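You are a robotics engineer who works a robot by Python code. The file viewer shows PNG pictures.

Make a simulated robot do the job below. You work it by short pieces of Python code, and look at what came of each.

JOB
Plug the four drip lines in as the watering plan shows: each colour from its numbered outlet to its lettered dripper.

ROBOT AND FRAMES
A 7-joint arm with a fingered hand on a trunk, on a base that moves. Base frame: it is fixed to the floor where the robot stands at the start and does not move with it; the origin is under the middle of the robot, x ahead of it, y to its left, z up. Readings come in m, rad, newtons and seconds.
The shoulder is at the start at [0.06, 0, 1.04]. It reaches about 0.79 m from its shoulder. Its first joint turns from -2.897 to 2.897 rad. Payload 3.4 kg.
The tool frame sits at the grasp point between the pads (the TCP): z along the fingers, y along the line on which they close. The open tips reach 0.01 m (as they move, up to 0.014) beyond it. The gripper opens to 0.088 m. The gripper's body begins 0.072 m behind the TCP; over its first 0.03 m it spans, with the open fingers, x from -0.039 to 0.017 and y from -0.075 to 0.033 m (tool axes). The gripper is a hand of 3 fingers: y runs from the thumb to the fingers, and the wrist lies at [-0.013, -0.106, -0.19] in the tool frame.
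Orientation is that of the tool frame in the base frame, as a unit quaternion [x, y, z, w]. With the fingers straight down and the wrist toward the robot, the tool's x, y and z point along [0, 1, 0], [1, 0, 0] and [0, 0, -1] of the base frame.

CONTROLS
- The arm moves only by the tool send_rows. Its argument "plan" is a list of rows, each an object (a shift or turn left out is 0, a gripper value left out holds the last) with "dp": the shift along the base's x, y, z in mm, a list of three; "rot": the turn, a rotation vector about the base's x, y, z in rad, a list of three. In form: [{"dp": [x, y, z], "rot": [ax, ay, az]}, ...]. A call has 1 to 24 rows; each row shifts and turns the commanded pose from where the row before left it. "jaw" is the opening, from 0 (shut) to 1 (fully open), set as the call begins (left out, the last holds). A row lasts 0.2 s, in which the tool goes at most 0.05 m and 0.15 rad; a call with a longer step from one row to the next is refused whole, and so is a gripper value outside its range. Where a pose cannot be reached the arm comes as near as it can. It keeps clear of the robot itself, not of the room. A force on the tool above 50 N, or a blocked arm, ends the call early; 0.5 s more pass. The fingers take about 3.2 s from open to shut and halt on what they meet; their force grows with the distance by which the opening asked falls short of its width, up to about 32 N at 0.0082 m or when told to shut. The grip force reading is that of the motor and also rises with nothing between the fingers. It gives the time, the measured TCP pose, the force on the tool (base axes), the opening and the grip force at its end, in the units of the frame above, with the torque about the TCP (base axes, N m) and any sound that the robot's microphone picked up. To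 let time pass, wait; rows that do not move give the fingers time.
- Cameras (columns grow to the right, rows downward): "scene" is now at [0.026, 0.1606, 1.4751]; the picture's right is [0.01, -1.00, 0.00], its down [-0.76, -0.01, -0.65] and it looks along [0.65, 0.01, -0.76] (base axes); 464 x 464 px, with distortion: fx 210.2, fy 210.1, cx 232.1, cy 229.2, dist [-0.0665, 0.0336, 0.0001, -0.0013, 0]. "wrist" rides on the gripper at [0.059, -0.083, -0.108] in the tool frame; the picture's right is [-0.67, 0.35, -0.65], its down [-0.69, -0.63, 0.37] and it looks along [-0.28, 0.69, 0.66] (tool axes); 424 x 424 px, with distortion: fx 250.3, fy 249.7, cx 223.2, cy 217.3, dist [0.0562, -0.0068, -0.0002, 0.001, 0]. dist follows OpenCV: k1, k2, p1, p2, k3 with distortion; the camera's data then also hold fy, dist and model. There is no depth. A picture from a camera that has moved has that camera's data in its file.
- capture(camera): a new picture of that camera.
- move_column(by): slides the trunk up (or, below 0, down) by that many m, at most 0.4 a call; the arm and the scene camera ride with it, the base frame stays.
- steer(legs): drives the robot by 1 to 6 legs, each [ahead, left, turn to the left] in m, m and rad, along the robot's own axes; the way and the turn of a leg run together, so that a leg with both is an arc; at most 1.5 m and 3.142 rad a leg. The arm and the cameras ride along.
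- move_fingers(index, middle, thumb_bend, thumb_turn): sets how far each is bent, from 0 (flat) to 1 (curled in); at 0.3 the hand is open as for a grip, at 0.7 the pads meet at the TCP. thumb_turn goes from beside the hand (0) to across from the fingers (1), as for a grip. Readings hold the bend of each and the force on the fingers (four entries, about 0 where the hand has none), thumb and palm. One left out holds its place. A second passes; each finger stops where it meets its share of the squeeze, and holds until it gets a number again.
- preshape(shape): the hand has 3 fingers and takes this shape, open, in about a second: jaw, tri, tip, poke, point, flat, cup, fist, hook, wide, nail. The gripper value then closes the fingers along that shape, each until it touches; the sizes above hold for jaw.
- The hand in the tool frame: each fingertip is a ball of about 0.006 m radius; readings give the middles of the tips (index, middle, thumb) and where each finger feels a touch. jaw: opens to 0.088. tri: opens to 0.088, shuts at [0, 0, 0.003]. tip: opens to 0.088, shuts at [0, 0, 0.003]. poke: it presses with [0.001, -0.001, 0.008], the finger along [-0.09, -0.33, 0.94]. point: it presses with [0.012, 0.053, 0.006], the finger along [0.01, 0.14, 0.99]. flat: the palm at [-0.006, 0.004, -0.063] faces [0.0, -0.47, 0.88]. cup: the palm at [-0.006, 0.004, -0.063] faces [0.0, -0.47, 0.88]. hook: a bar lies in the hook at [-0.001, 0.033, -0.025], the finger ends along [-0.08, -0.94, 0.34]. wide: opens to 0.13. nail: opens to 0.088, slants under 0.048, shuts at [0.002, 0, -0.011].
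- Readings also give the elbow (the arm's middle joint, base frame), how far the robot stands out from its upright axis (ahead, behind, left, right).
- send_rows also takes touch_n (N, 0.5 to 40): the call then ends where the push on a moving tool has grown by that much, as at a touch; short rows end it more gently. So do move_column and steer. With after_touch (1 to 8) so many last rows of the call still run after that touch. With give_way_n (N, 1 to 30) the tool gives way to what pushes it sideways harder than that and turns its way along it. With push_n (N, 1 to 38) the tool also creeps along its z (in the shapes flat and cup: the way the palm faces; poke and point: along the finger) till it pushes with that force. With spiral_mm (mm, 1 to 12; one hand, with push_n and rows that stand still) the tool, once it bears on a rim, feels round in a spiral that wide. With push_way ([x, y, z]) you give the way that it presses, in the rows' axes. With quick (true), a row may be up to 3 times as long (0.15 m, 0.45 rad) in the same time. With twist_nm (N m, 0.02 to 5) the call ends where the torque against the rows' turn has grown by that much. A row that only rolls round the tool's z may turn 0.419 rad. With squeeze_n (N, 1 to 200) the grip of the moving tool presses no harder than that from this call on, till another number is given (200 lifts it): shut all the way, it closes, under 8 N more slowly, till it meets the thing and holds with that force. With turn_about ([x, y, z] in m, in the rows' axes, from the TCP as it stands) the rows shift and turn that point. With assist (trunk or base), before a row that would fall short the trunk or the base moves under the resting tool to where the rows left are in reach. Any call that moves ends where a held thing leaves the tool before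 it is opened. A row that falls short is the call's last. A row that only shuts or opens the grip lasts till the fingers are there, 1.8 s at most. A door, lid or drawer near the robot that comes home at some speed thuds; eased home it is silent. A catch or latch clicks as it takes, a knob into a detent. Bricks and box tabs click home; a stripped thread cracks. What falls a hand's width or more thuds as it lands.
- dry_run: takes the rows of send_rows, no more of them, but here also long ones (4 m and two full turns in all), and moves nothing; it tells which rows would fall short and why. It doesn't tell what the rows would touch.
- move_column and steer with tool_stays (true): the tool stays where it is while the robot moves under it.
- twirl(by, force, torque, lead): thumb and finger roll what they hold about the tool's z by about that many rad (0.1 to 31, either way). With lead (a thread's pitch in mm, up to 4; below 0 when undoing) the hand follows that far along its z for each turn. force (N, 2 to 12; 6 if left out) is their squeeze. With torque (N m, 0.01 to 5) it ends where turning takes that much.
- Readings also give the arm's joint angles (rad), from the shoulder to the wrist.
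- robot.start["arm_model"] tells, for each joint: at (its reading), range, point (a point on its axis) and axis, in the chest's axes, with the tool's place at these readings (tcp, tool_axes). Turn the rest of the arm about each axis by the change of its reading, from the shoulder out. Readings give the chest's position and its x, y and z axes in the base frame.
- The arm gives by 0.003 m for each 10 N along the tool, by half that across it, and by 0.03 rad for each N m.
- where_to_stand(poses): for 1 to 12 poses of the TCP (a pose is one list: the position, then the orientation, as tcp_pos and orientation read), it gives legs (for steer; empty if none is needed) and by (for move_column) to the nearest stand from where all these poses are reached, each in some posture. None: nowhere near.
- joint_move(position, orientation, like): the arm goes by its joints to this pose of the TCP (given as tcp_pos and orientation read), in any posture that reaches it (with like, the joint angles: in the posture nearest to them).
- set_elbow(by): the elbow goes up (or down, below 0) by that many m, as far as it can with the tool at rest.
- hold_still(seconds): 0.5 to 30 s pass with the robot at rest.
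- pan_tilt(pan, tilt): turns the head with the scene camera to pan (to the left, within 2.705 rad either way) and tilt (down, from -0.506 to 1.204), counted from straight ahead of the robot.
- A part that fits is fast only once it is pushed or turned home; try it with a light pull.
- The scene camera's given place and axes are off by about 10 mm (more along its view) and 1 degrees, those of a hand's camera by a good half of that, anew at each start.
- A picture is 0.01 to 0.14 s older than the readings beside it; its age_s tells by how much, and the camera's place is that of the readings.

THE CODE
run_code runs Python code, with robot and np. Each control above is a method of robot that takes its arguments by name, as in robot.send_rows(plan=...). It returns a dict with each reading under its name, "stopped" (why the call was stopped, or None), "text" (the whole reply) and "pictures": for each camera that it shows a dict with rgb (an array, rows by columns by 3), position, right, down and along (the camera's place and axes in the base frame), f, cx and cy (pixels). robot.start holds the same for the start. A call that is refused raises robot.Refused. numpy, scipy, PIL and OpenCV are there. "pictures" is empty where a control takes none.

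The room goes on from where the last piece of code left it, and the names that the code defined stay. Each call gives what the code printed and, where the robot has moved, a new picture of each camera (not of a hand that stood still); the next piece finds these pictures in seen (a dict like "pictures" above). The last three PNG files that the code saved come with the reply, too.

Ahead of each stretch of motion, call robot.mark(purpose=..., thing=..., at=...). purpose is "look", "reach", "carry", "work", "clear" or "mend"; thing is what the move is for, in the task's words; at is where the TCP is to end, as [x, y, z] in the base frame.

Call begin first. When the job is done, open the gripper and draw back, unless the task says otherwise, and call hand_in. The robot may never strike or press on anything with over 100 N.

Request:
begin()

```text
The code runs in /workdir/runs/start0.
time_s: 0.0
tcp_pos: [0.0703, 0.3689, 1.0965]
orientation: [0.707, 0.707, 0.0, 0.002]
contact_force: [-0.5, -0.4, 0.3]
wrist_torque: [0.0, 0.01, 0.0]
gripper_width: 0.0876
grasp_force: 0.0
shape: jaw
bend: [0.3, 0.3, 0.3, 0.97]
finger forces: [0.0, 0.0, 0.0, 0.0, 0.0, 0.0]
fingertips: [[0.0044, 0.0483, 0.0028], [-0.008, 0.0502, 0.0031], [0.001, -0.0502, 0.0006]]
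joint angles: [-1.621, 0.08, 0.222, 1.632, -0.637, 1.62, 1.874]
elbow: [0.0498, 0.0541, 1.2982]
trunk travel left (down, up): [-0.513, 0.077]
robot x, y, heading: [0.0019, 0.0014, -0.003]
stands out: [0.245, 0.245, 0.446, 0.236]
chest position: [-0.0014, 0.0015, 1.0392]
chest axes: [[1.0, 0.0, 0.001], [0.0, 1.0, -0.0011], [-0.001, 0.0011, 1.0]]
head pan, tilt: [0.012, 0.86]
at 0 s; pictures: scene, wrist
```

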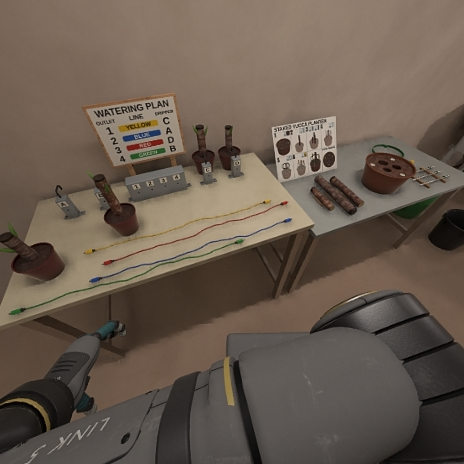

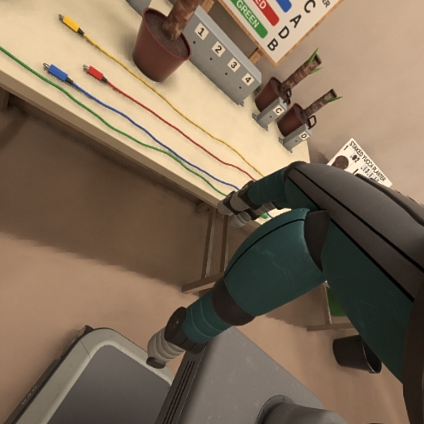

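```python
import numpy as np, cv2
from PIL import Image
st=robot.start
print({k:v for k,v in st.items() if k not in('pictures',)})
for c,p in st['pictures'].items():
    print(c,{k:v for k,v in p.items() if k!='rgb'})
def big(p,name,box=None,s=3):
    im=Image.fromarray(np.asarray(p['rgb'] if isinstance(p,dict) else p).astype(np.uint8))
    if box: im=im.crop(box)
    im.resize((int(im.width*s),int(im.height*s)),Image.LANCZOS).save(name)
big(st['pictures']['scene'],'a.png',(0,80,320,340),4)
big(st['pictures']['wrist'],'b.png',(0,0,424,260),3)
```

```text
{'stopped': None, 'text': 'time_s: 0.0\ntcp_pos: [0.0703, 0.3689, 1.0965]\norientation: [0.707, 0.707, 0.0, 0.002]\ncontact_force: [-0.5, -0.4, 0.3]\nwrist_torque: [0.0, 0.01, 0.0]\ngripper_width: 0.0876\ngrasp_force: 0.0\nshape: jaw\nbend: [0.3, 0.3, 0.3, 0.97]\nfinger forces: [0.0, 0.0, 0.0, 0.0, 0.0, 0.0]\nfingertips: [[0.0044, 0.0483, 0.0028], [-0.008, 0.0502, 0.0031], [0.001, -0.0502, 0.0006]]\njoint angles: [-1.621, 0.08, 0.222, 1.632, -0.637, 1.62, 1.874]\nelbow: [0.0498, 0.0541, 1.2982]\ntrunk travel left (down, up): [-0.513, 0.077]\nrobot x, y, heading: [0.0019, 0.0014, -0.003]\nstands out: [0.245, 0.245, 0.446, 0.236]\nchest position: [-0.0014, 0.0015, 1.0392]\nchest axes: [[1.0, 0.0, 0.001], [0.0, 1.0, -0.0011], [-0.001, 0.0011, 1.0]]\nhead pan, tilt: [0.012, 0.86]', 'time_s': 0.0, 'tcp_pos': [0.0703, 0.3689, 1.0965], 'orientation': [0.707, 0.707, 0.0, 0.002], 'contact_force': [-0.5, -0.4, 0.3], 'wrist_torque': [0.0, 0.01, 0.0], 'gripper_width': 0.0876, 'grasp_force': 0.0, 'shape': 'jaw', 'bend': [0.3, 0.3, 0.3, 0.97], 'finger forces': [0.0, 0.0, 0.0, 0.0, 0.0, 0.0], 'fingertips': [[0.0044, 0.0483, 0.0028], [-0.008, 0.0502, 0.0031], [0.001, -0.0502, 0.0006]], 'joint angles': [-1.621, 0.08, 0.222, 1.632, -0.637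, 1.62, 1.874], 'elbow': [0.0498, 0.0541, 1.2982], 'trunk travel left (down, up)': [-0.513, 0.077], 'robot x, y, heading': [0.0019, 0.0014, -0.003], 'stands out': [0.245, 0.245, 0.446, 0.236], 'chest position': [-0.0014, 0.0015, 1.0392], 'chest axes': [[1.0, 0.0, 0.001], [0.0, 1.0, -0.0011], [-0.001, 0.0011, 1.0]], 'head pan, tilt': [0.012, 0.86], 'arm_model': {'at': [-1.62228, 0.08081, 0.22113, 1.63241, -0.63652, 1.62054, 1.87431], 'range': [[-2.86234, 2.86234], [-1.46608, 2.05949], [-2.56563, 2.56563], [0.03491, 2.56563], [-2.86234, 2.86234], [-2.00713, 2.00713], [-3.00197, 3.00197]], 'point': [[0.0609, -0.0009, -0.1532], [0.0611, -0.0011, 0.0003], [0.0608, 0.0051, 0.0782], [0.051, 0.0525, 0.2572], [0.0237, 0.152, 0.2773], [-0.0331, 0.3533, 0.248], [0.009, 0.3534, 0.1921]], 'axis': [[-0.001, 0.0011, -1.0], [-0.9987, -0.0514, 0.001], [-0.0031, 0.0795, 0.9968], [-0.9631, -0.2686, 0.0184], [-0.2685, 0.9533, -0.1387], [-0.7627, -0.2983, -0.5738], [0.601, 0.0009, -0.7993]], 'slides': [False, False, False, False, False, False, False], 'tcp': [0.0727, 0.3662, 0.0581], 'tool_axes': [[0.0, 1.0, 0.0011], [1.0, 0.0, -0.001], [-0.001, 0.0011, -1.0]]}}
scene {'position': array([0.026 , 0.1606, 1.4751]), 'right': array([ 0.0127, -0.9999,  0.0011]), 'down': array([-0.757 , -0.0103, -0.6533]), 'along': array([ 0.6533,  0.0075, -0.7571]), 'f': 210.2, 'cx': 232.1, 'cy': 229.2, 'fy': 210.1, 'dist': array([-0.0665,  0.0336,  0.0001, -0.0013,  0.    ]), 'model': 'radial', 'age_s': 0.049}
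wrist {'position': array([-0.0121,  0.4265,  1.2041]), 'right': array([ 0.3467, -0.6693,  0.6572]), 'down': array([-0.6295, -0.6854, -0.366 ]), 'along': array([ 0.6953, -0.2868, -0.6589]), 'f': 250.3, 'cx': 223.2, 'cy': 217.3, 'fy': 249.7, 'dist': array([ 0.0562, -0.0068, -0.0002,  0.001 ,  0.    ]), 'model': 'radial', 'age_s': 0.02}
at 0 s; pictures: a.png, b.png
```

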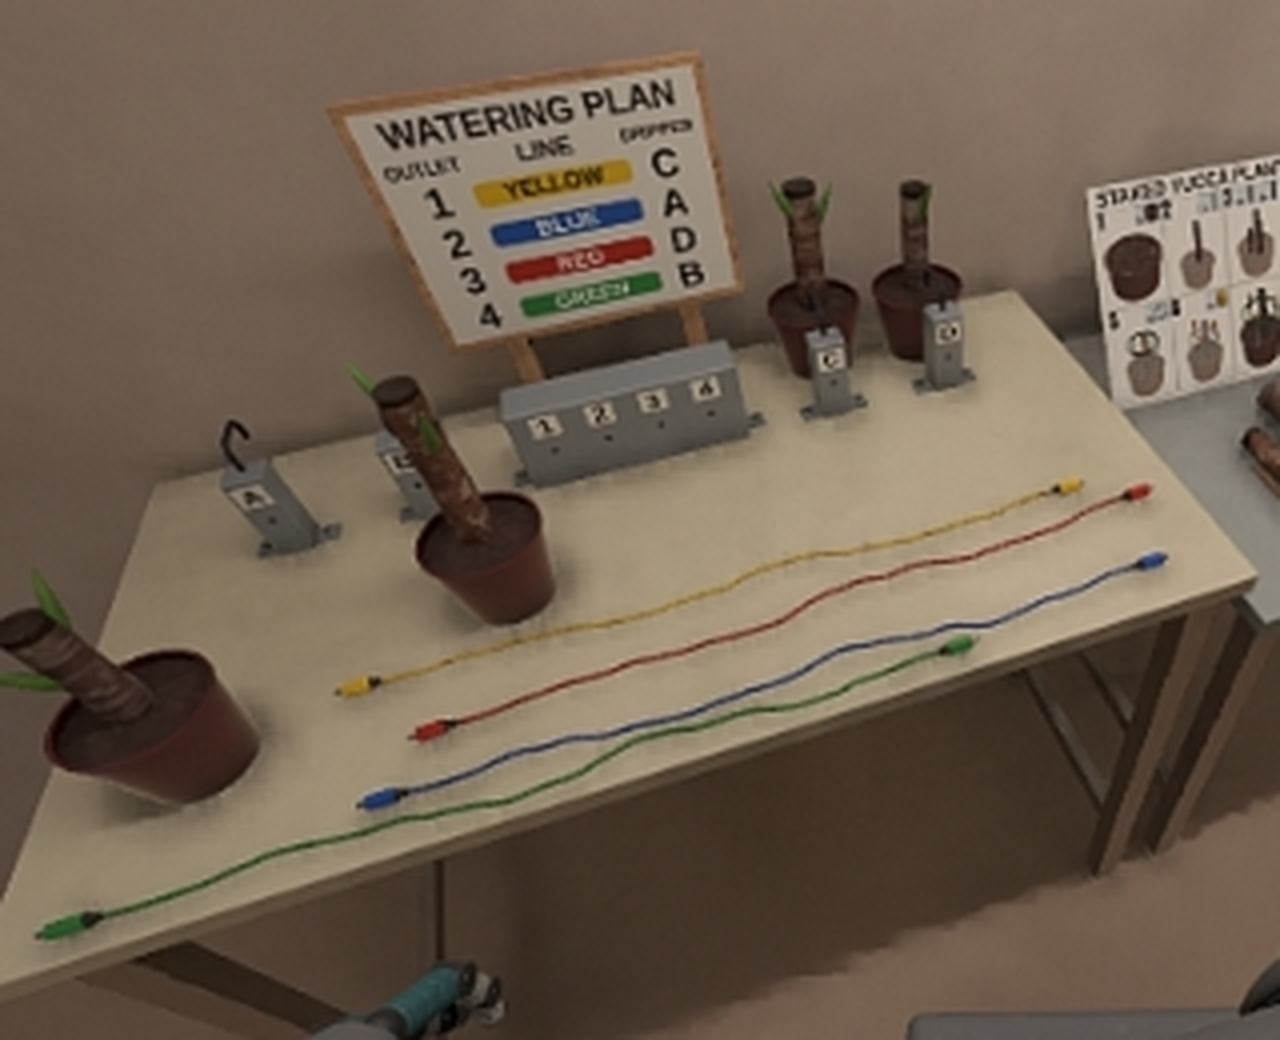

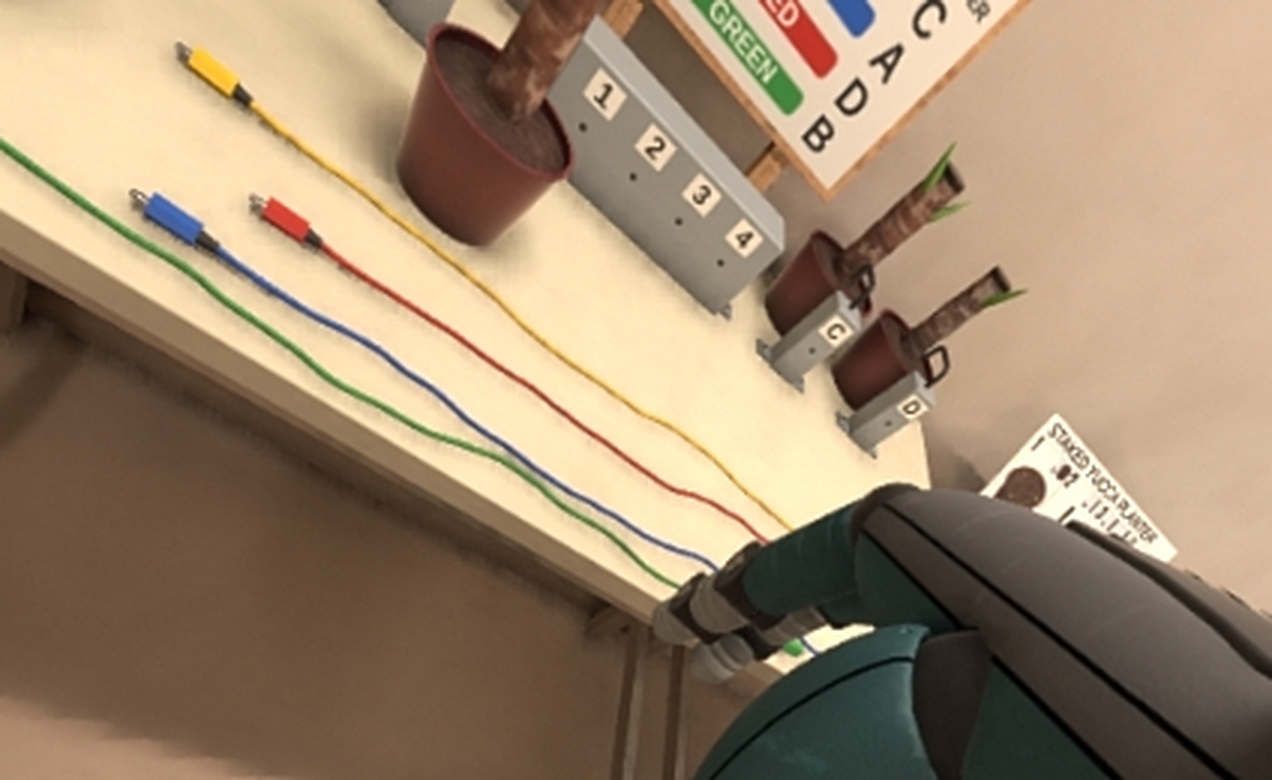

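```python
from scipy.spatial.transform import Rotation as Rot
def KD(p):
    return np.array([[p['f'],0,p['cx']],[0,p.get('fy',p['f']),p['cy']],[0,0,1.]]),np.asarray(p['dist'],float)
def RC(p): return np.array([p['right'],p['down'],p['along']]).T
def ray(p,uv):
    K,D=KD(p)
    x=cv2.undistortPointsIter(np.array([[uv]],float),K,D,None,None,(3,100,1e-9))[0,0]
    d=RC(p)@np.array([x[0],x[1],1]); return np.array(p['position']),d/np.linalg.norm(d)
def proj(p,X):
    K,D=KD(p); X=np.atleast_2d(np.array(X,float))
    c=(X-p['position'])@RC(p)
    return cv2.projectPoints(c,np.zeros(3),np.zeros(3),K,D)[0][:,0]
def tri(*obs):
    A=np.zeros((3,3));b=np.zeros(3);rs=[ray(p,uv) for p,uv in obs]
    for o,d in rs:
        M=np.eye(3)-np.outer(d,d);A+=M;b+=M@o
    X=np.linalg.solve(A,b)
    return X,[round(float(np.linalg.norm(np.cross(X-o,d))*1000),1) for o,d in rs]
def onz(p,uv,z):
    o,d=ray(p,uv); return o+d*(z-o[2])/d[2]
np.set_printoptions(precision=4,suppress=True,linewidth=160)
S0=st['pictures']['scene'];W0=st['pictures']['wrist']
def s_(x,y): return (x/4-.5,y/4+80-.5)
def w_(x,y): return (x/3-.5,y/3-.5)
pairs={'h1':((555,450),(583,127)),'h2':((608,438),(633,177)),'h3':((660,425),(678,221)),'h4':((711,413),(720,262)),
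'l1':((545,426),(604,95)),'l4':((706,387),(743,238)),'lC':((831,360),(835,331)),'lD':((948,332),(911,407)),'hC':((833,383),(812,351)),'hD':((946,356),(887,423)),
'yL':((356,687),(213,72)),'rL':((429,731),(286,219)),'bL':((379,799),(174,219))}
for k,(a,b) in pairs.items(): print(k,*tri((S0,s_(*a)),(W0,w_(*b))))
```

```text
h1 [0.8057 0.6208 0.8389] [1.6, 1.6]
h2 [0.8287 0.562  0.8386] [1.3, 1.3]
h3 [0.857  0.5049 0.8363] [1.1, 1.1]
h4 [0.8821 0.4459 0.8356] [0.7, 0.7]
l1 [0.8074 0.6217 0.8733] [1.6, 1.6]
l4 [0.8889 0.4465 0.8694] [0.3, 0.3]
lC [0.947  0.2975 0.8696] [0.3, 0.3]
lD [1.0167 0.1476 0.8666] [2.1, 2.1]
hC [0.9467 0.2972 0.8342] [1.3, 1.3]
hD [1.0136 0.1493 0.8311] [2.9, 2.9]
yL [0.4895 0.744  0.7975] [5.0, 5.0]
rL [0.4402 0.6474 0.7979] [4.3, 4.3]
bL [0.369  0.6661 0.7965] [4.6, 4.6]
at 0 s; pictures: none, as the robot has not moved
```

```python
zt=0.78
pts={'TL':(157,484),'TR':(1012,291),'FR':(1256,577),'F0':(0,985),'L0':(0,905),'A':(296,546),'B':(420,518),'M0':(535,487),'M1':(750,435),'C':(835,415),'D':(947,388),'potA':(200,760),'potB':(505,590),
'yL':(356,687),'yR':(1070,486),'rL':(429,731),'rR':(1139,491),'bL':(379,799),'bR':(1153,561),'gL':(62,928),'gR':(960,645)}
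for k,v in pts.items(): print(k,onz(S0,s_(*v),zt))
def topview(p,z,x0,x1,y0,y1,res=0.001,T=None):
    xs=np.arange(x1,x0,-res);ys=np.arange(y1,y0,-res)
    X,Y=np.meshgrid(xs,ys,indexing='ij')
    P=np.stack([X.ravel(),Y.ravel(),np.full(X.size,z)],1)
    if T is not None: P=T(P)
    uv=proj(p,P).reshape(X.shape+(2,)).astype(np.float32)
    return cv2.remap(np.asarray(p['rgb']).astype(np.uint8),uv[...,0],uv[...,1],cv2.INTER_CUBIC)
Image.fromarray(topview(S0,zt,0,1.3,-0.4,1.3,0.0015)).save('a.png')
```

```text
TL [0.8066 1.1585 0.78  ]
TR [1.2861 0.0435 0.78  ]
FR [ 0.6634 -0.2001  0.78  ]
F0 [0.2111 0.8989 0.78  ]
L0 [0.2733 0.948  0.78  ]
A [0.6983 0.9199 0.78  ]
B [0.7471 0.7888 0.78  ]
M0 [0.8039 0.6641 0.78  ]
M1 [0.9083 0.4091 0.78  ]
C [0.9524 0.3005 0.78  ]
D [1.0164 0.1491 0.78  ]
potA [0.4118 0.8654 0.78  ]
potB [0.6323 0.6423 0.78  ]
yL [0.4988 0.7523 0.78  ]
yR [ 0.813  -0.0033  0.78  ]
rL [0.4484 0.6549 0.78  ]
rR [ 0.8054 -0.0883  0.78  ]
bL [0.3748 0.6727 0.78  ]
bR [ 0.6864 -0.0863  0.78  ]
gL [0.2541 0.8842 0.78  ]
gR [0.5626 0.1358 0.78  ]
at 0 s; pictures: a.png
```

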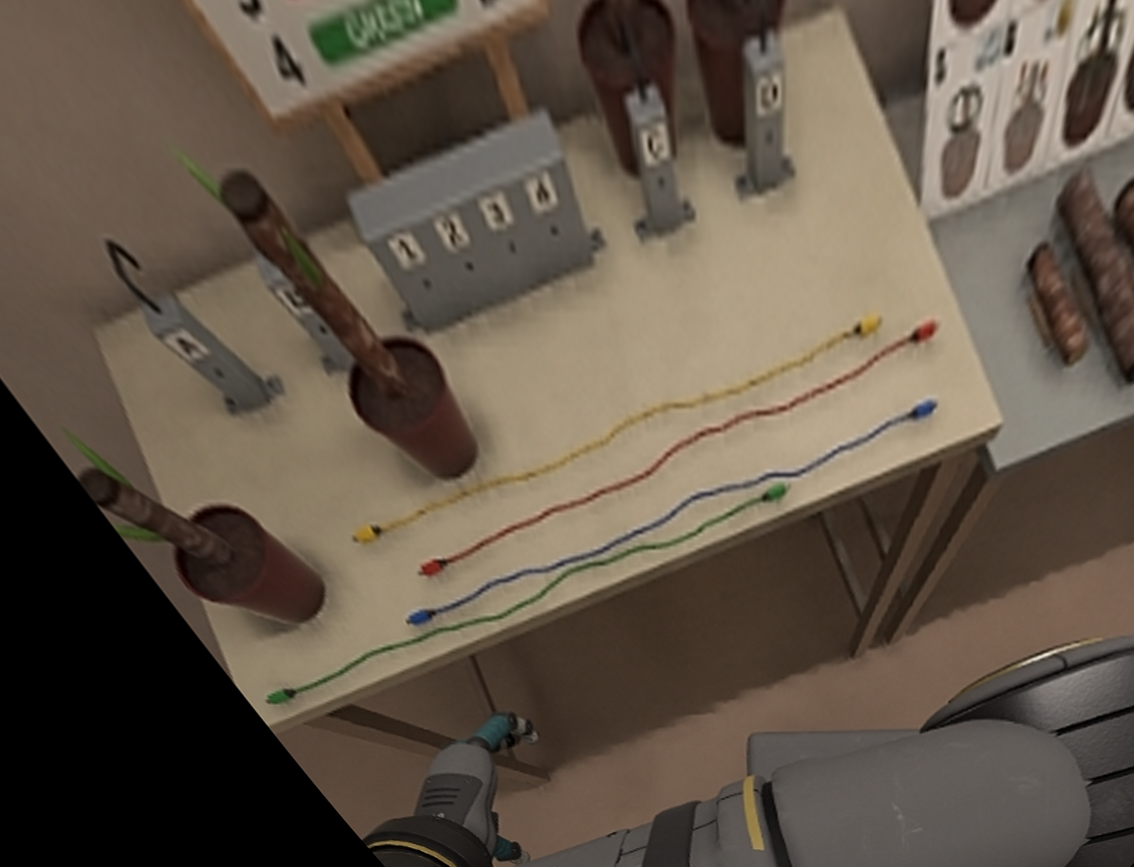

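```python
big(W0,'a.png',(0,212,424,424),3)
big(S0,'b.png',(0,160,160,320),7)
big(S0,'c.png',(0,200,464,464),2.5)
```

```text
at 0 s; pictures: a.png, b.png, c.png
```

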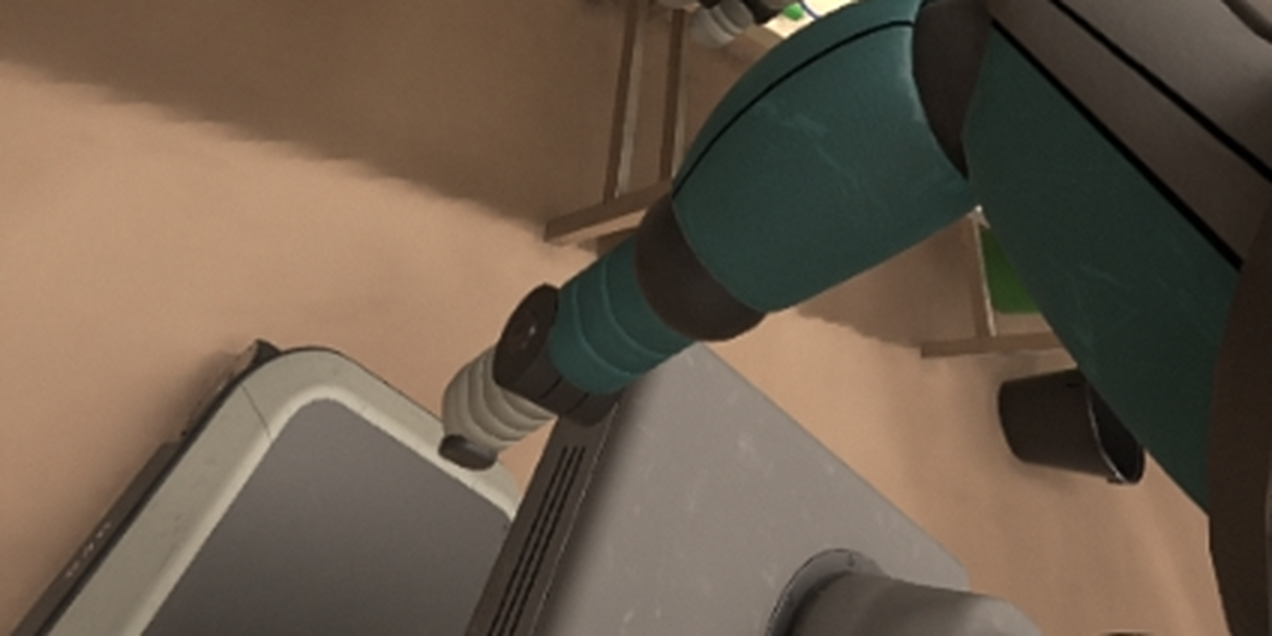

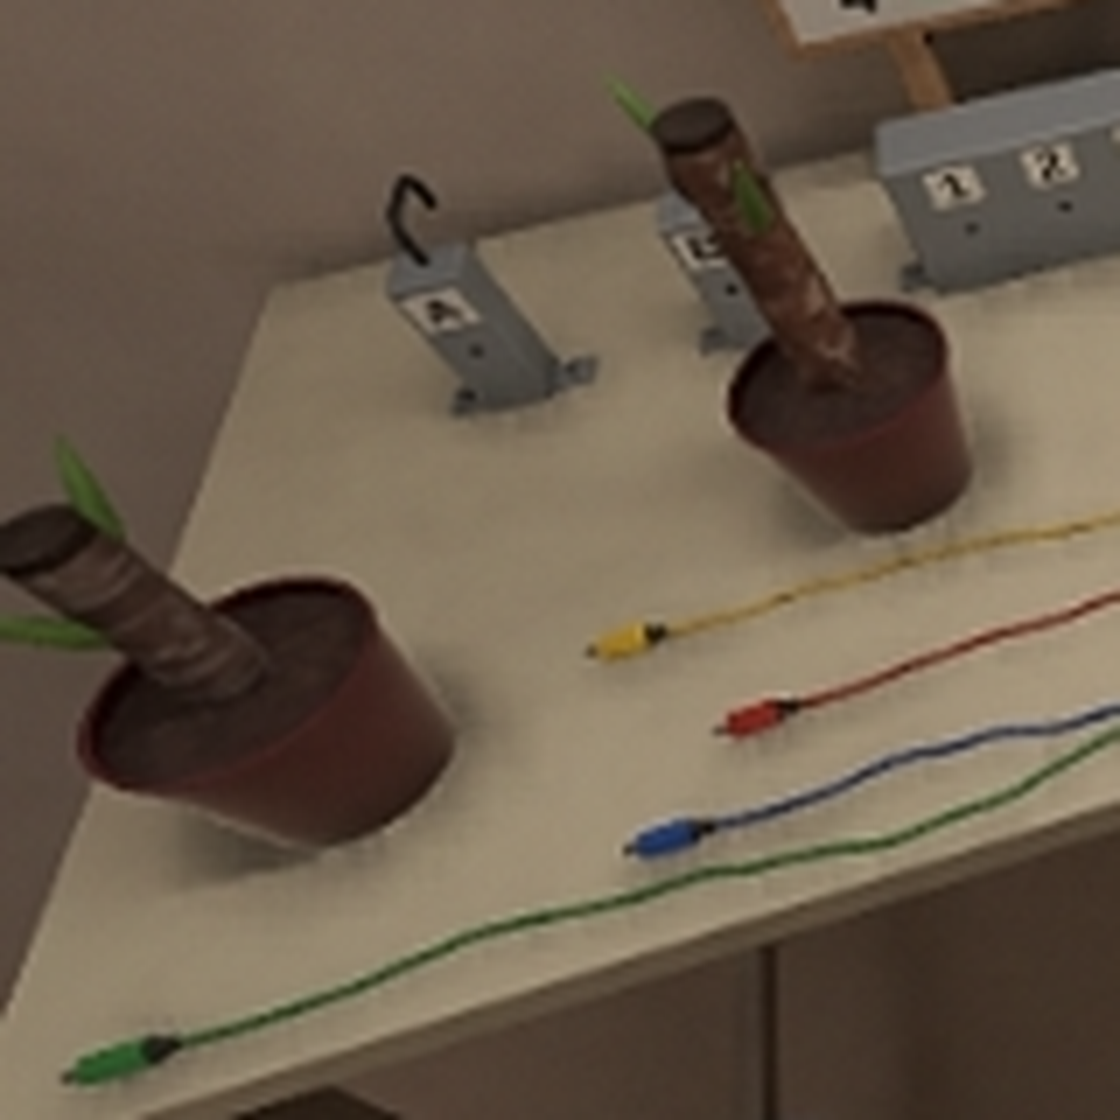

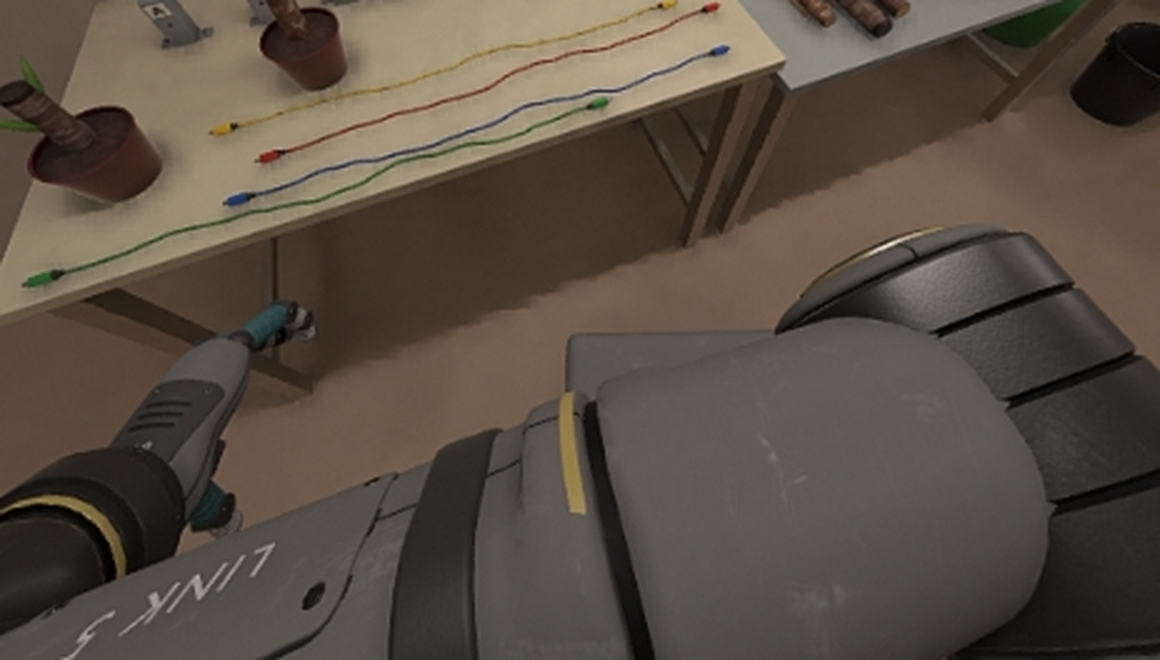

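```python
print('shelf corner',tri((S0,(568/2.5,200+336/2.5)),(W0,(668/3,212+316/3))))
for z in (0.84,0.86,0.886):
    print(z,onz(S0,(568/2.5,200+336/2.5),z),onz(W0,(668/3,212+316/3),z),onz(W0,(965/3,212+575/3),z),onz(W0,(530/3,212+630/3),z))
TH=np.radians(23.0)
def Rz(a): return Rot.from_rotvec([0,0,a]).as_matrix()
def toT(P): return np.asarray(P,float)@Rz(TH)
def toW(P): return np.asarray(P,float)@Rz(TH).T
def b_(x,y): return (x/7-.5,160+y/7-.5)
for n,uv in {'Btop':(692,123),'Brim':(838,378),'Atop':(40,542),'Arim':(232,685)}.items():
    for z in ((0.98,1.0,1.02,1.04) if 'top' in n else (0.85,0.86,0.87,0.88)):
        print(n,z,toT(onz(S0,b_(*uv),z)))
for n,uv in {'Bb1':(880,533),'Bb2':(972,470),'Bb3':(940,515),'Bb0':(845,520),'Ab0':(290,840),'Ab1':(340,843),'Ab2':(420,795),'Ab3':(455,745)}.items():
    print(n,toT(onz(S0,b_(*uv),0.782)))
for n,uv in {'hA':(476,350),'hB':(731,289),'h1':(971,228),'h2':(1065,206)}.items():
    print(n,toT(onz(S0,b_(*uv),0.837)))
print('legs',toT(onz(S0,(308/2.5,200+392/2.5),0)),toT(onz(S0,(688/2.5,200+247/2.5),0)))
AM=st['arm_model']
q0=np.array(AM['at']);AP=np.array(AM['point']);AX=np.array(AM['axis']);RG=np.array(AM['range'])
def fk(q):
    R=np.eye(3);t=np.zeros(3);P=[];A=[]
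    for i in range(7):
        P.append(R@AP[i]+t);A.append(R@AX[i])
        Ri=Rot.from_rotvec(AX[i]/np.linalg.norm(AX[i])*(q[i]-q0[i])).as_matrix()
        t=t+R@(AP[i]-Ri@AP[i]);R=R@Ri
    return R@np.array(AM['tcp'])+t,R@np.array(AM['tool_axes']).T,np.array(P),np.array(A)
p,R,P,A=fk(np.zeros(7));print(p,R,P,A,sep='\n')
```

```text
shelf corner (array([0.1841, 0.1765, 0.8436]), [2.6, 2.6])
0.84 [0.1824 0.1755 0.84  ] [0.1887 0.1746 0.84  ] [ 0.1894 -0.1332  0.84  ] [0.0334 0.1845 0.84  ]
0.86 [0.1775 0.175  0.86  ] [0.1777 0.1884 0.86  ] [ 0.1784 -0.1024  0.86  ] [0.0309 0.1978 0.86  ]
0.886 [0.1711 0.1744 0.886 ] [0.1634 0.2064 0.886 ] [ 0.164  -0.0625  0.886 ] [0.0276 0.2151 0.886 ]
Btop 0.98 [0.9472 0.3726 0.98  ]
Btop 1.0 [0.9125 0.3631 1.    ]
Btop 1.02 [0.8777 0.3536 1.02  ]
Btop 1.04 [0.8429 0.3441 1.04  ]
Brim 0.85 [0.8496 0.3446 0.85  ]
Brim 0.86 [0.8374 0.3413 0.86  ]
Brim 0.87 [0.8252 0.338  0.87  ]
Brim 0.88 [0.8129 0.3347 0.88  ]
Atop 0.98 [0.7178 0.6363 0.98  ]
Atop 1.0 [0.6923 0.6162 1.    ]
Atop 1.02 [0.6669 0.596  1.02  ]
Atop 1.04 [0.6414 0.5759 1.04  ]
Arim 0.85 [0.7335 0.6501 0.85  ]
Arim 0.86 [0.7232 0.6419 0.86  ]
Arim 0.87 [0.7128 0.6337 0.87  ]
Arim 0.88 [0.7025 0.6255 0.88  ]
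Bb1 [0.7797 0.3492 0.782 ]
Bb2 [0.8114 0.2904 0.782 ]
Bb3 [0.7805 0.313  0.782 ]
Bb0 [0.7989 0.369  0.782 ]
Ab0 [0.6795 0.6572 0.782 ]
Ab1 [0.6675 0.6323 0.782 ]
Ab2 [0.6836 0.5964 0.782 ]
Ab3 [0.7112 0.5821 0.782 ]
hA [0.9834 0.5674 0.837 ]
hB [0.9819 0.4123 0.837 ]
h1 [0.9842 0.2559 0.837 ]
h2 [0.9832 0.1921 0.837 ]
legs [0.5524 0.6728 0.    ] [ 0.5271 -0.3831  0.    ]
[0.0914 0.0107 0.7866]
[[-0.     -0.7981  0.6025]
 [ 1.     -0.0007 -0.0009]
 [ 0.0012  0.6025  0.7981]]
[[ 0.0609 -0.0009 -0.1532]
 [ 0.061  -0.0011  0.0003]
 [ 0.0611 -0.0011  0.0784]
 [ 0.0956 -0.0013  0.2606]
 [ 0.0614 -0.0015  0.3601]
 [ 0.0616 -0.0017  0.5713]
 [ 0.0616 -0.0018  0.6413]]
[[-0.001   0.0011 -1.    ]
 [ 0.0001  1.      0.0012]
 [ 0.001  -0.0012  1.    ]
 [-0.      1.      0.0011]
 [ 0.001  -0.0011  1.0001]
 [ 0.      1.      0.0011]
 [ 0.001  -0.0012  1.    ]]
at 0 s; pictures: none, as the robot has not moved
```

```python
def toolR(yaw,side,tilt,roll=0.0):
    # yaw: heading of the pin in the base frame; side +1: pin along +x tool, -1: along -x tool
    a=np.array([np.cos(yaw),np.sin(yaw),0]);up=np.array([0,0,1.])
    z=np.sin(tilt)*a-np.cos(tilt)*up
    x=side*(np.cos(tilt)*a+np.sin(tilt)*up)
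    R=np.array([x,np.cross(z,x),z]).T
    return Rot.from_rotvec(a*roll).as_matrix()@R
def pose(p,R): return [float(v) for v in list(p)+list(Rot.from_matrix(R).as_quat())]
for n,v,side in (('C',-.096,-1),('D',-.259,-1),('1',.256,-1),('A',.567,1),('B',.412,1)):
    for tilt in (0,15,30):
        r=robot.where_to_stand(poses=[pose(toW([.967,v,.837]),toolR(TH,side,np.radians(tilt)))])
        print(n,tilt,r['text'])
big(S0,'a.png',(240,200,340,310),8)
big(W0,'b.png',(160,170,260,310),7)
```

```text
C 0 legs: [[0.525, 0.15, 0.0], [0.0, 0.0, 0.524]]
by: -0.2
C 15 legs: [[0.45, 0.15, 0.0], [0.0, 0.0, 0.262]]
by: -0.2
C 30 legs: [[0.45, 0.15, 0.0], [0.0, 0.0, 0.262]]
by: -0.2
D 0 legs: [[0.525, 0.15, 0.0], [0.0, 0.0, 0.524]]
by: -0.2
D 15 legs: [[0.525, 0.15, 0.0], [0.0, 0.0, 0.524]]
by: -0.2
D 30 legs: [[0.525, 0.15, 0.0], [0.0, 0.0, 0.524]]
by: -0.2
1 0 legs: [[0.375, 0.375, 0.0], [0.0, 0.0, 0.262]]
by: -0.2
1 15 legs: [[0.375, 0.3, 0.0]]
by: -0.2
1 30 legs: [[0.375, 0.225, 0.0]]
by: -0.2
A 0 legs: [[0.15, 1.2, 0.0]]
by: 0.0
A 15 legs: [[0.3, 0.6, 0.0], [0.0, 0.0, 0.262]]
by: -0.2
A 30 legs: [[0.225, 0.6, 0.0]]
by: -0.2
B 0 legs: [[0.3, 0.6, 0.0], [0.0, 0.0, 0.262]]
by: -0.2
B 15 legs: [[0.225, 0.6, 0.0]]
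by: -0.2
B 30 legs: [[0.3, 0.45, 0.0]]
by: -0.2
at 0 s; pictures: scene, wrist, a.png, b.png
```

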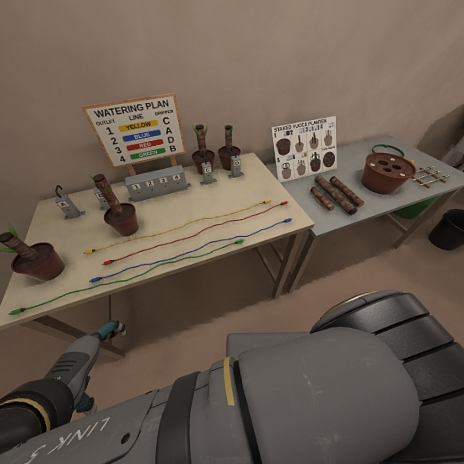

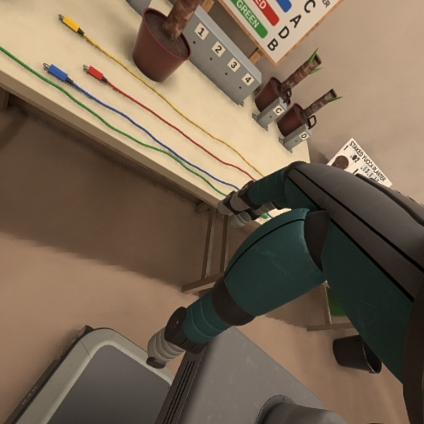

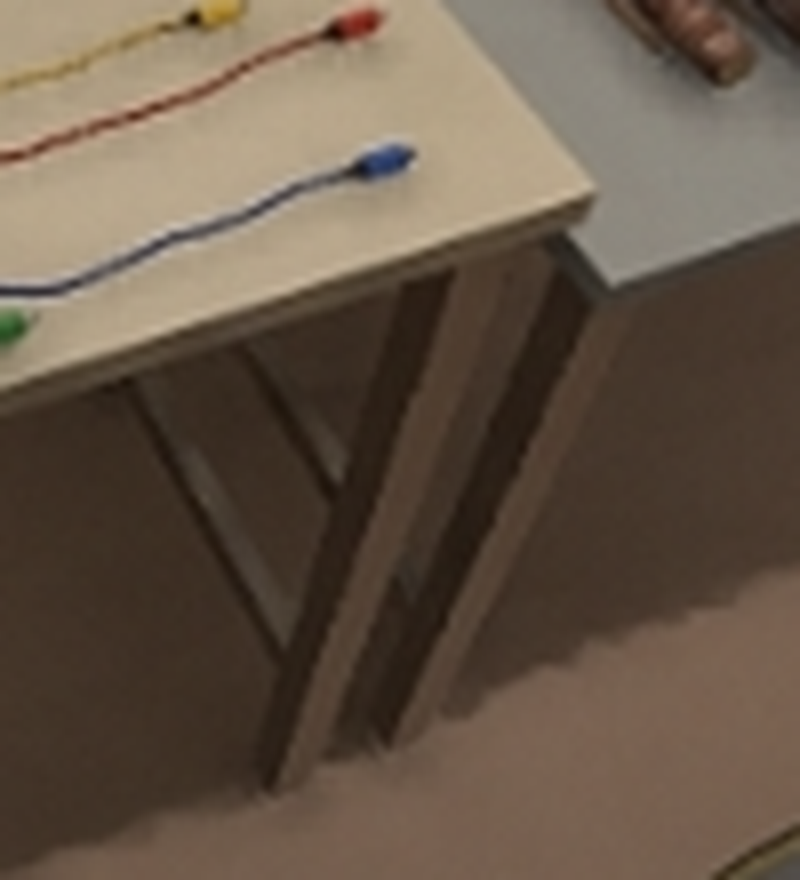

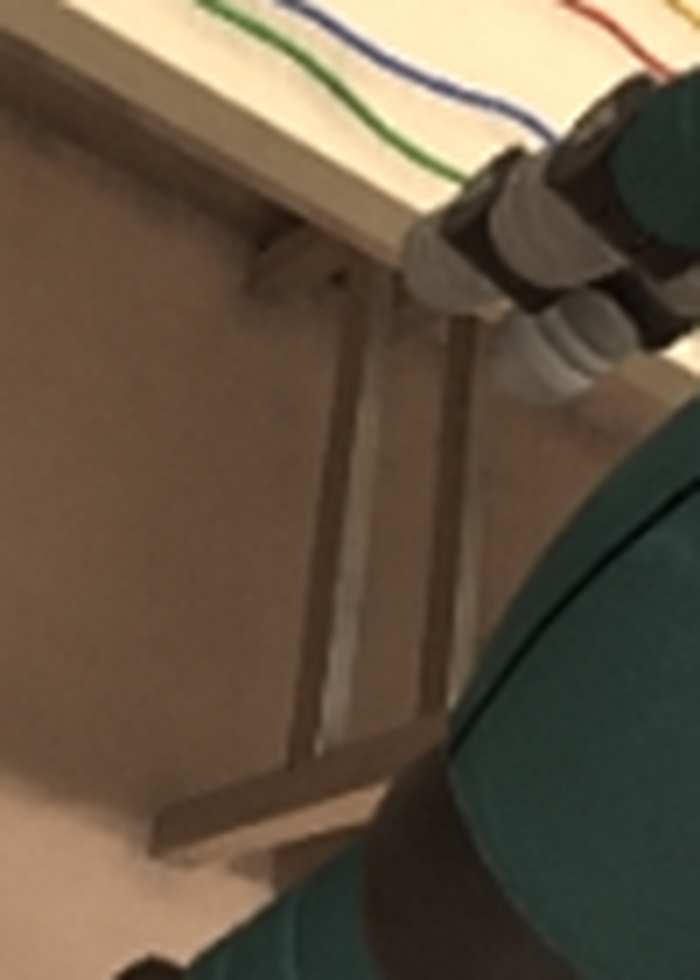

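```python
X,e=tri((S0,(240+272/8-.5,200+795/8-.5)),(W0,(160+152/7-.5,170+855/7-.5)));print(toT(X),e)
print(toT(onz(S0,(240+272/8-.5,200+795/8-.5),0)),toT(onz(W0,(160+152/7-.5,170+855/7-.5),0)))
for z in(0.6,0.65,0.7): print(toT(onz(S0,(240+456/8-.5,200+268/8-.5),z)))
print('edge',[toT(onz(S0,uv,0.782)) for uv in ((240+596/8-.5,200+190/8-.5),(240-.5,200+388/8-.5),(130/7,160+1118/7))])
print('edge w',[toT(onz(W0,uv,0.782)) for uv in ((160+60/7,170),(160+410/7,170+218/7),(0,208/3))])
def rotm(a,t):
    K=np.array([[0,-a[2],a[1]],[a[2],0,-a[0]],[-a[1],a[0],0]]);return np.eye(3)+np.sin(t)*K+(1-np.cos(t))*K@K
AXn=AX/np.linalg.norm(AX,axis=1)[:,None];TCP0=np.array(AM['tcp']);TA0=Rot.from_matrix(np.array(AM['tool_axes']).T).as_matrix()
def fk(q):
    R=np.eye(3);t=np.zeros(3);P=[];A=[]
    for i in range(7):
        P.append(R@AP[i]+t);A.append(R@AXn[i])
        Ri=rotm(AXn[i],q[i]-q0[i]);t=t+R@(AP[i]-Ri@AP[i]);R=R@Ri
    return R@TCP0+t,R@TA0,np.array(P),np.array(A)
def ik(p,R,q,n=100):
    q=np.array(q,float)
    for k in range(n):
        pp,RR,P,A=fk(q)
        e=np.r_[p-pp,0.3*Rot.from_matrix(R@RR.T).as_rotvec()]
        if np.linalg.norm(e)<2e-4: break
        J=np.r_[np.cross(A,pp-P).T,0.3*A.T]
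        dq=J.T@np.linalg.solve(J@J.T+2e-4*np.eye(6),e)
        dq*=min(1,0.3/np.abs(dq).max());q=np.clip(q+dq,RG[:,0],RG[:,1])
    return q,np.linalg.norm(e)
def inchest(pT,RT,stand):
    u,v,h,z=stand
    return Rz(h).T@(np.array(pT)-[u,v,z]),Rz(h).T@RT
for n,pT,yaw,side,stand in (('yR',(.747,-.321,.79),-90,-1,(.32,-.1,0,1.1)),('C',(.967,-.096,.837),0,-1,(.32,-.1,0,1.1)),('D',(.967,-.259,.837),0,-1,(.30,-.36,0,1.04)),
  ('yLflip',(.753,.498,.79),90,-1,(.32,.42,0,1.1)),('1',(.967,.256,.837),0,-1,(.32,.2,0,1.1)),('A',(.967,.567,.837),0,1,(.30,.65,0,1.04))):
    for tilt in (10,20,30):
        p,R=inchest(pT,toolR(np.radians(yaw),side,np.radians(tilt)),stand)
        w=p+R@np.array([-.013,-.106,-.19]);sol=[]
        for q7 in (-1.5,0,1.5,2.8):
            q,e=ik(p,R,[-np.arctan2(w[1],w[0]-.06),1.0,0,1.0,0,0.6,q7]);sol.append((e,q))
        e,q=min(sol,key=lambda s:s[0]);print(n,tilt,round(np.linalg.norm(w-AP[1]),3),round(e,4),q.round(2))
```

```text
[ 0.5848 -0.4367 -0.1901] [3.7, 3.7]
[ 0.5314 -0.3714  0.    ] [ 0.5229 -0.3225  0.    ]
[ 0.627  -0.4643  0.6   ]
[ 0.5961 -0.4299  0.65  ]
[ 0.5652 -0.3955  0.7   ]
edge [array([ 0.5328, -0.4457,  0.782 ]), array([ 0.5356, -0.0793,  0.782 ]), array([0.5427, 0.6956, 0.782 ])]
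edge w [array([0.5445, 0.2247, 0.782 ]), array([0.5348, 0.0734, 0.782 ]), array([0.555 , 0.5312, 0.782 ])]
yR 10 0.349 0.0 [ 1.3   0.93  0.66  2.09  0.24 -0.29 -1.31]
yR 20 0.334 0.0 [ 0.13  0.82 -0.44  2.15 -0.45 -0.58  0.04]
yR 30 0.325 0.0 [ 0.05  0.85 -0.42  2.19 -0.06 -0.63 -0.32]
C 10 0.579 0.0033 [ 0.27  1.61  0.84  0.24 -0.18  1.32 -1.88]
C 20 0.549 0.0 [ 0.43  1.32  0.55  0.86  0.23  0.92 -2.12]
C 30 0.52 0.0 [ 0.58  1.27  0.69  1.12  0.21  0.67 -2.31]
D 10 0.586 0.0104 [ 0.21  1.54  1.29  0.38 -0.65  1.27 -1.59]
D 20 0.554 0.0 [ 0.43  1.54  1.41  0.8  -0.84  1.01 -1.54]
D 30 0.523 0.0 [ 0.61  1.61  1.52  1.1  -1.1   0.82 -1.46]
yLflip 10 0.496 0.0 [ 0.2   1.18  0.49  1.3  -0.23  1.38 -2.93]
yLflip 20 0.495 0.0 [0.01 1.12 0.09 1.31 0.23 1.38 2.96]
yLflip 30 0.498 0.0 [-0.27  1.2  -0.41  1.29  0.76  1.55  2.55]
1 10 0.573 0.0001 [ 0.26  1.54  0.83  0.44 -0.17  1.18 -1.79]
1 20 0.541 0.0 [ 0.6   1.69  1.48  0.93 -1.    0.98 -1.58]
1 30 0.513 0.0 [ 0.5   1.24  0.69  1.18  0.23  0.57 -2.25]
A 10 0.561 0.0 [-0.2   1.26 -0.44  0.68 -0.27  1.13  1.81]
A 20 0.53 0.0 [-0.5   1.28 -0.95  1.04  0.26  0.82  1.74]
A 30 0.502 0.0 [-0.74  1.66 -1.54  1.26  1.19  0.82  1.42]
at 0 s; pictures: none, as the robot has not moved
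```

```python
LOG=[]
def brief(r):
    print({k:r.get(k) for k in ('stopped','time_s','tcp_pos','orientation','contact_force','wrist_torque','gripper_width','grasp_force','joint angles','robot x, y, heading','chest position')})
last=st
def drive(u,v,h=0.0,**kw):
    global last
    x,y,hd=last['robot x, y, heading'];W=toW([u,v,0]);d=Rz(hd).T@(W-[x,y,0]);t=TH+h-hd
    V=np.eye(2) if abs(t)<1e-4 else np.array([[np.sin(t),-(1-np.cos(t))],[1-np.cos(t),np.sin(t)]])/t
    a=np.linalg.solve(V,d[:2])
    last=robot.steer(legs=[[float(a[0]),float(a[1]),float(t)]],**kw)
    x,y,hd=last['robot x, y, heading'];print('base',toT([x,y,0]),hd-TH,last['stopped'])
    return last
c=robot.capture(camera='scene');print(c.keys(),c['text'],{k:v for k,v in c['pictures']['scene'].items() if k!='rgb'})
print(np.abs(c['pictures']['scene']['rgb'].astype(float)-S0['rgb']).mean())
robot.mark(purpose='reach',thing='yellow drip line, right plug',at=[float(v) for v in toW([.74,-.32,.80])])
r=drive(0.19,-0.12);print(r['text'])
```

```text
dict_keys(['stopped', 'text', 'taken', 'pictures']) taken {'position': array([0.026 , 0.1606, 1.4751]), 'right': array([ 0.0127, -0.9999,  0.0011]), 'down': array([-0.757 , -0.0103, -0.6533]), 'along': array([ 0.6533,  0.0075, -0.7571]), 'f': 210.2, 'cx': 232.1, 'cy': 229.2, 'fy': 210.1, 'dist': array([-0.0665,  0.0336,  0.0001, -0.0013,  0.    ]), 'model': 'radial', 'age_s': 0.049}
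0.8032909730479588
base [ 0.1878 -0.1231  0.    ] 0.0025742720413042264 None
time_s: 1.8
tcp_pos: [0.1404, 0.3285, 1.0959]
orientation: [0.551, 0.835, -0.001, 0.001]
contact_force: [0.8, -0.7, -0.1]
wrist_torque: [-0.01, -0.01, -0.04]
gripper_width: 0.0876
grasp_force: 0.1
shape: jaw
bend: [0.3, 0.3, 0.3, 0.97]
finger forces: [0.1, 0.0, 0.0, 0.0, 0.1, 0.1]
fingertips: [[0.0044, 0.0483, 0.0028], [-0.008, 0.0502, 0.0031], [0.001, -0.0502, 0.0006]]
joint angles: [-1.623, 0.082, 0.222, 1.63, -0.637, 1.623, 1.874]
elbow: [0.2461, 0.0323, 1.2943]
trunk travel left (down, up): [-0.513, 0.077]
robot x, y, heading: [0.221, -0.0399, 0.404]
stands out: [0.273, 0.269, 0.446, 0.27]
chest position: [0.2194, -0.0349, 1.0394]
chest axes: [[0.9191, 0.394, 0.0015], [-0.394, 0.9191, -0.0013], [-0.0019, 0.0006, 1.0]]
head pan, tilt: [0.012, 0.86]
at 2 s; pictures: scene, wrist
```

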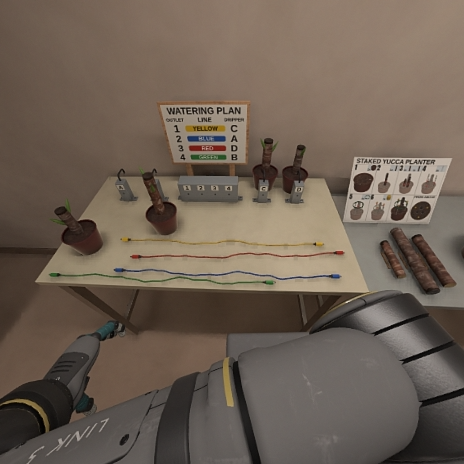

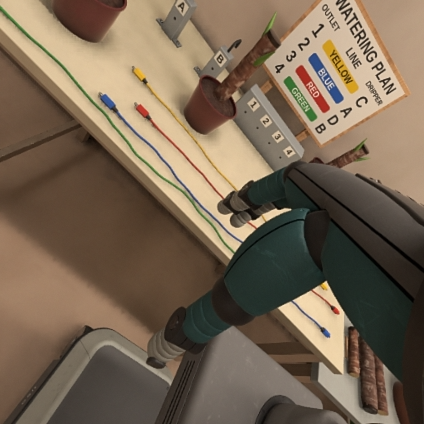

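```python
def snap(cam,n=4):
    ps=[robot.capture(camera=cam)['pictures'][cam] for i in range(n)]
    p=dict(ps[-1]);p['rgb']=np.mean([q['rgb'].astype(float) for q in ps],0);p['cam']=cam;p['rd']={k:v for k,v in last.items() if k!='pictures'};LOG.append(p);return p
S1=snap('scene');W1=snap('wrist')
S0=dict(S0,cam='scene',rd=st);W0=dict(W0,cam='wrist',rd=st)
big(S1,'a.png',(20,130,250,340),5)
big(S1,'b.png',(180,130,410,340),5)
big(W1,'c.png',None,3)
```

```text
at 2 s; pictures: a.png, b.png, c.png
```

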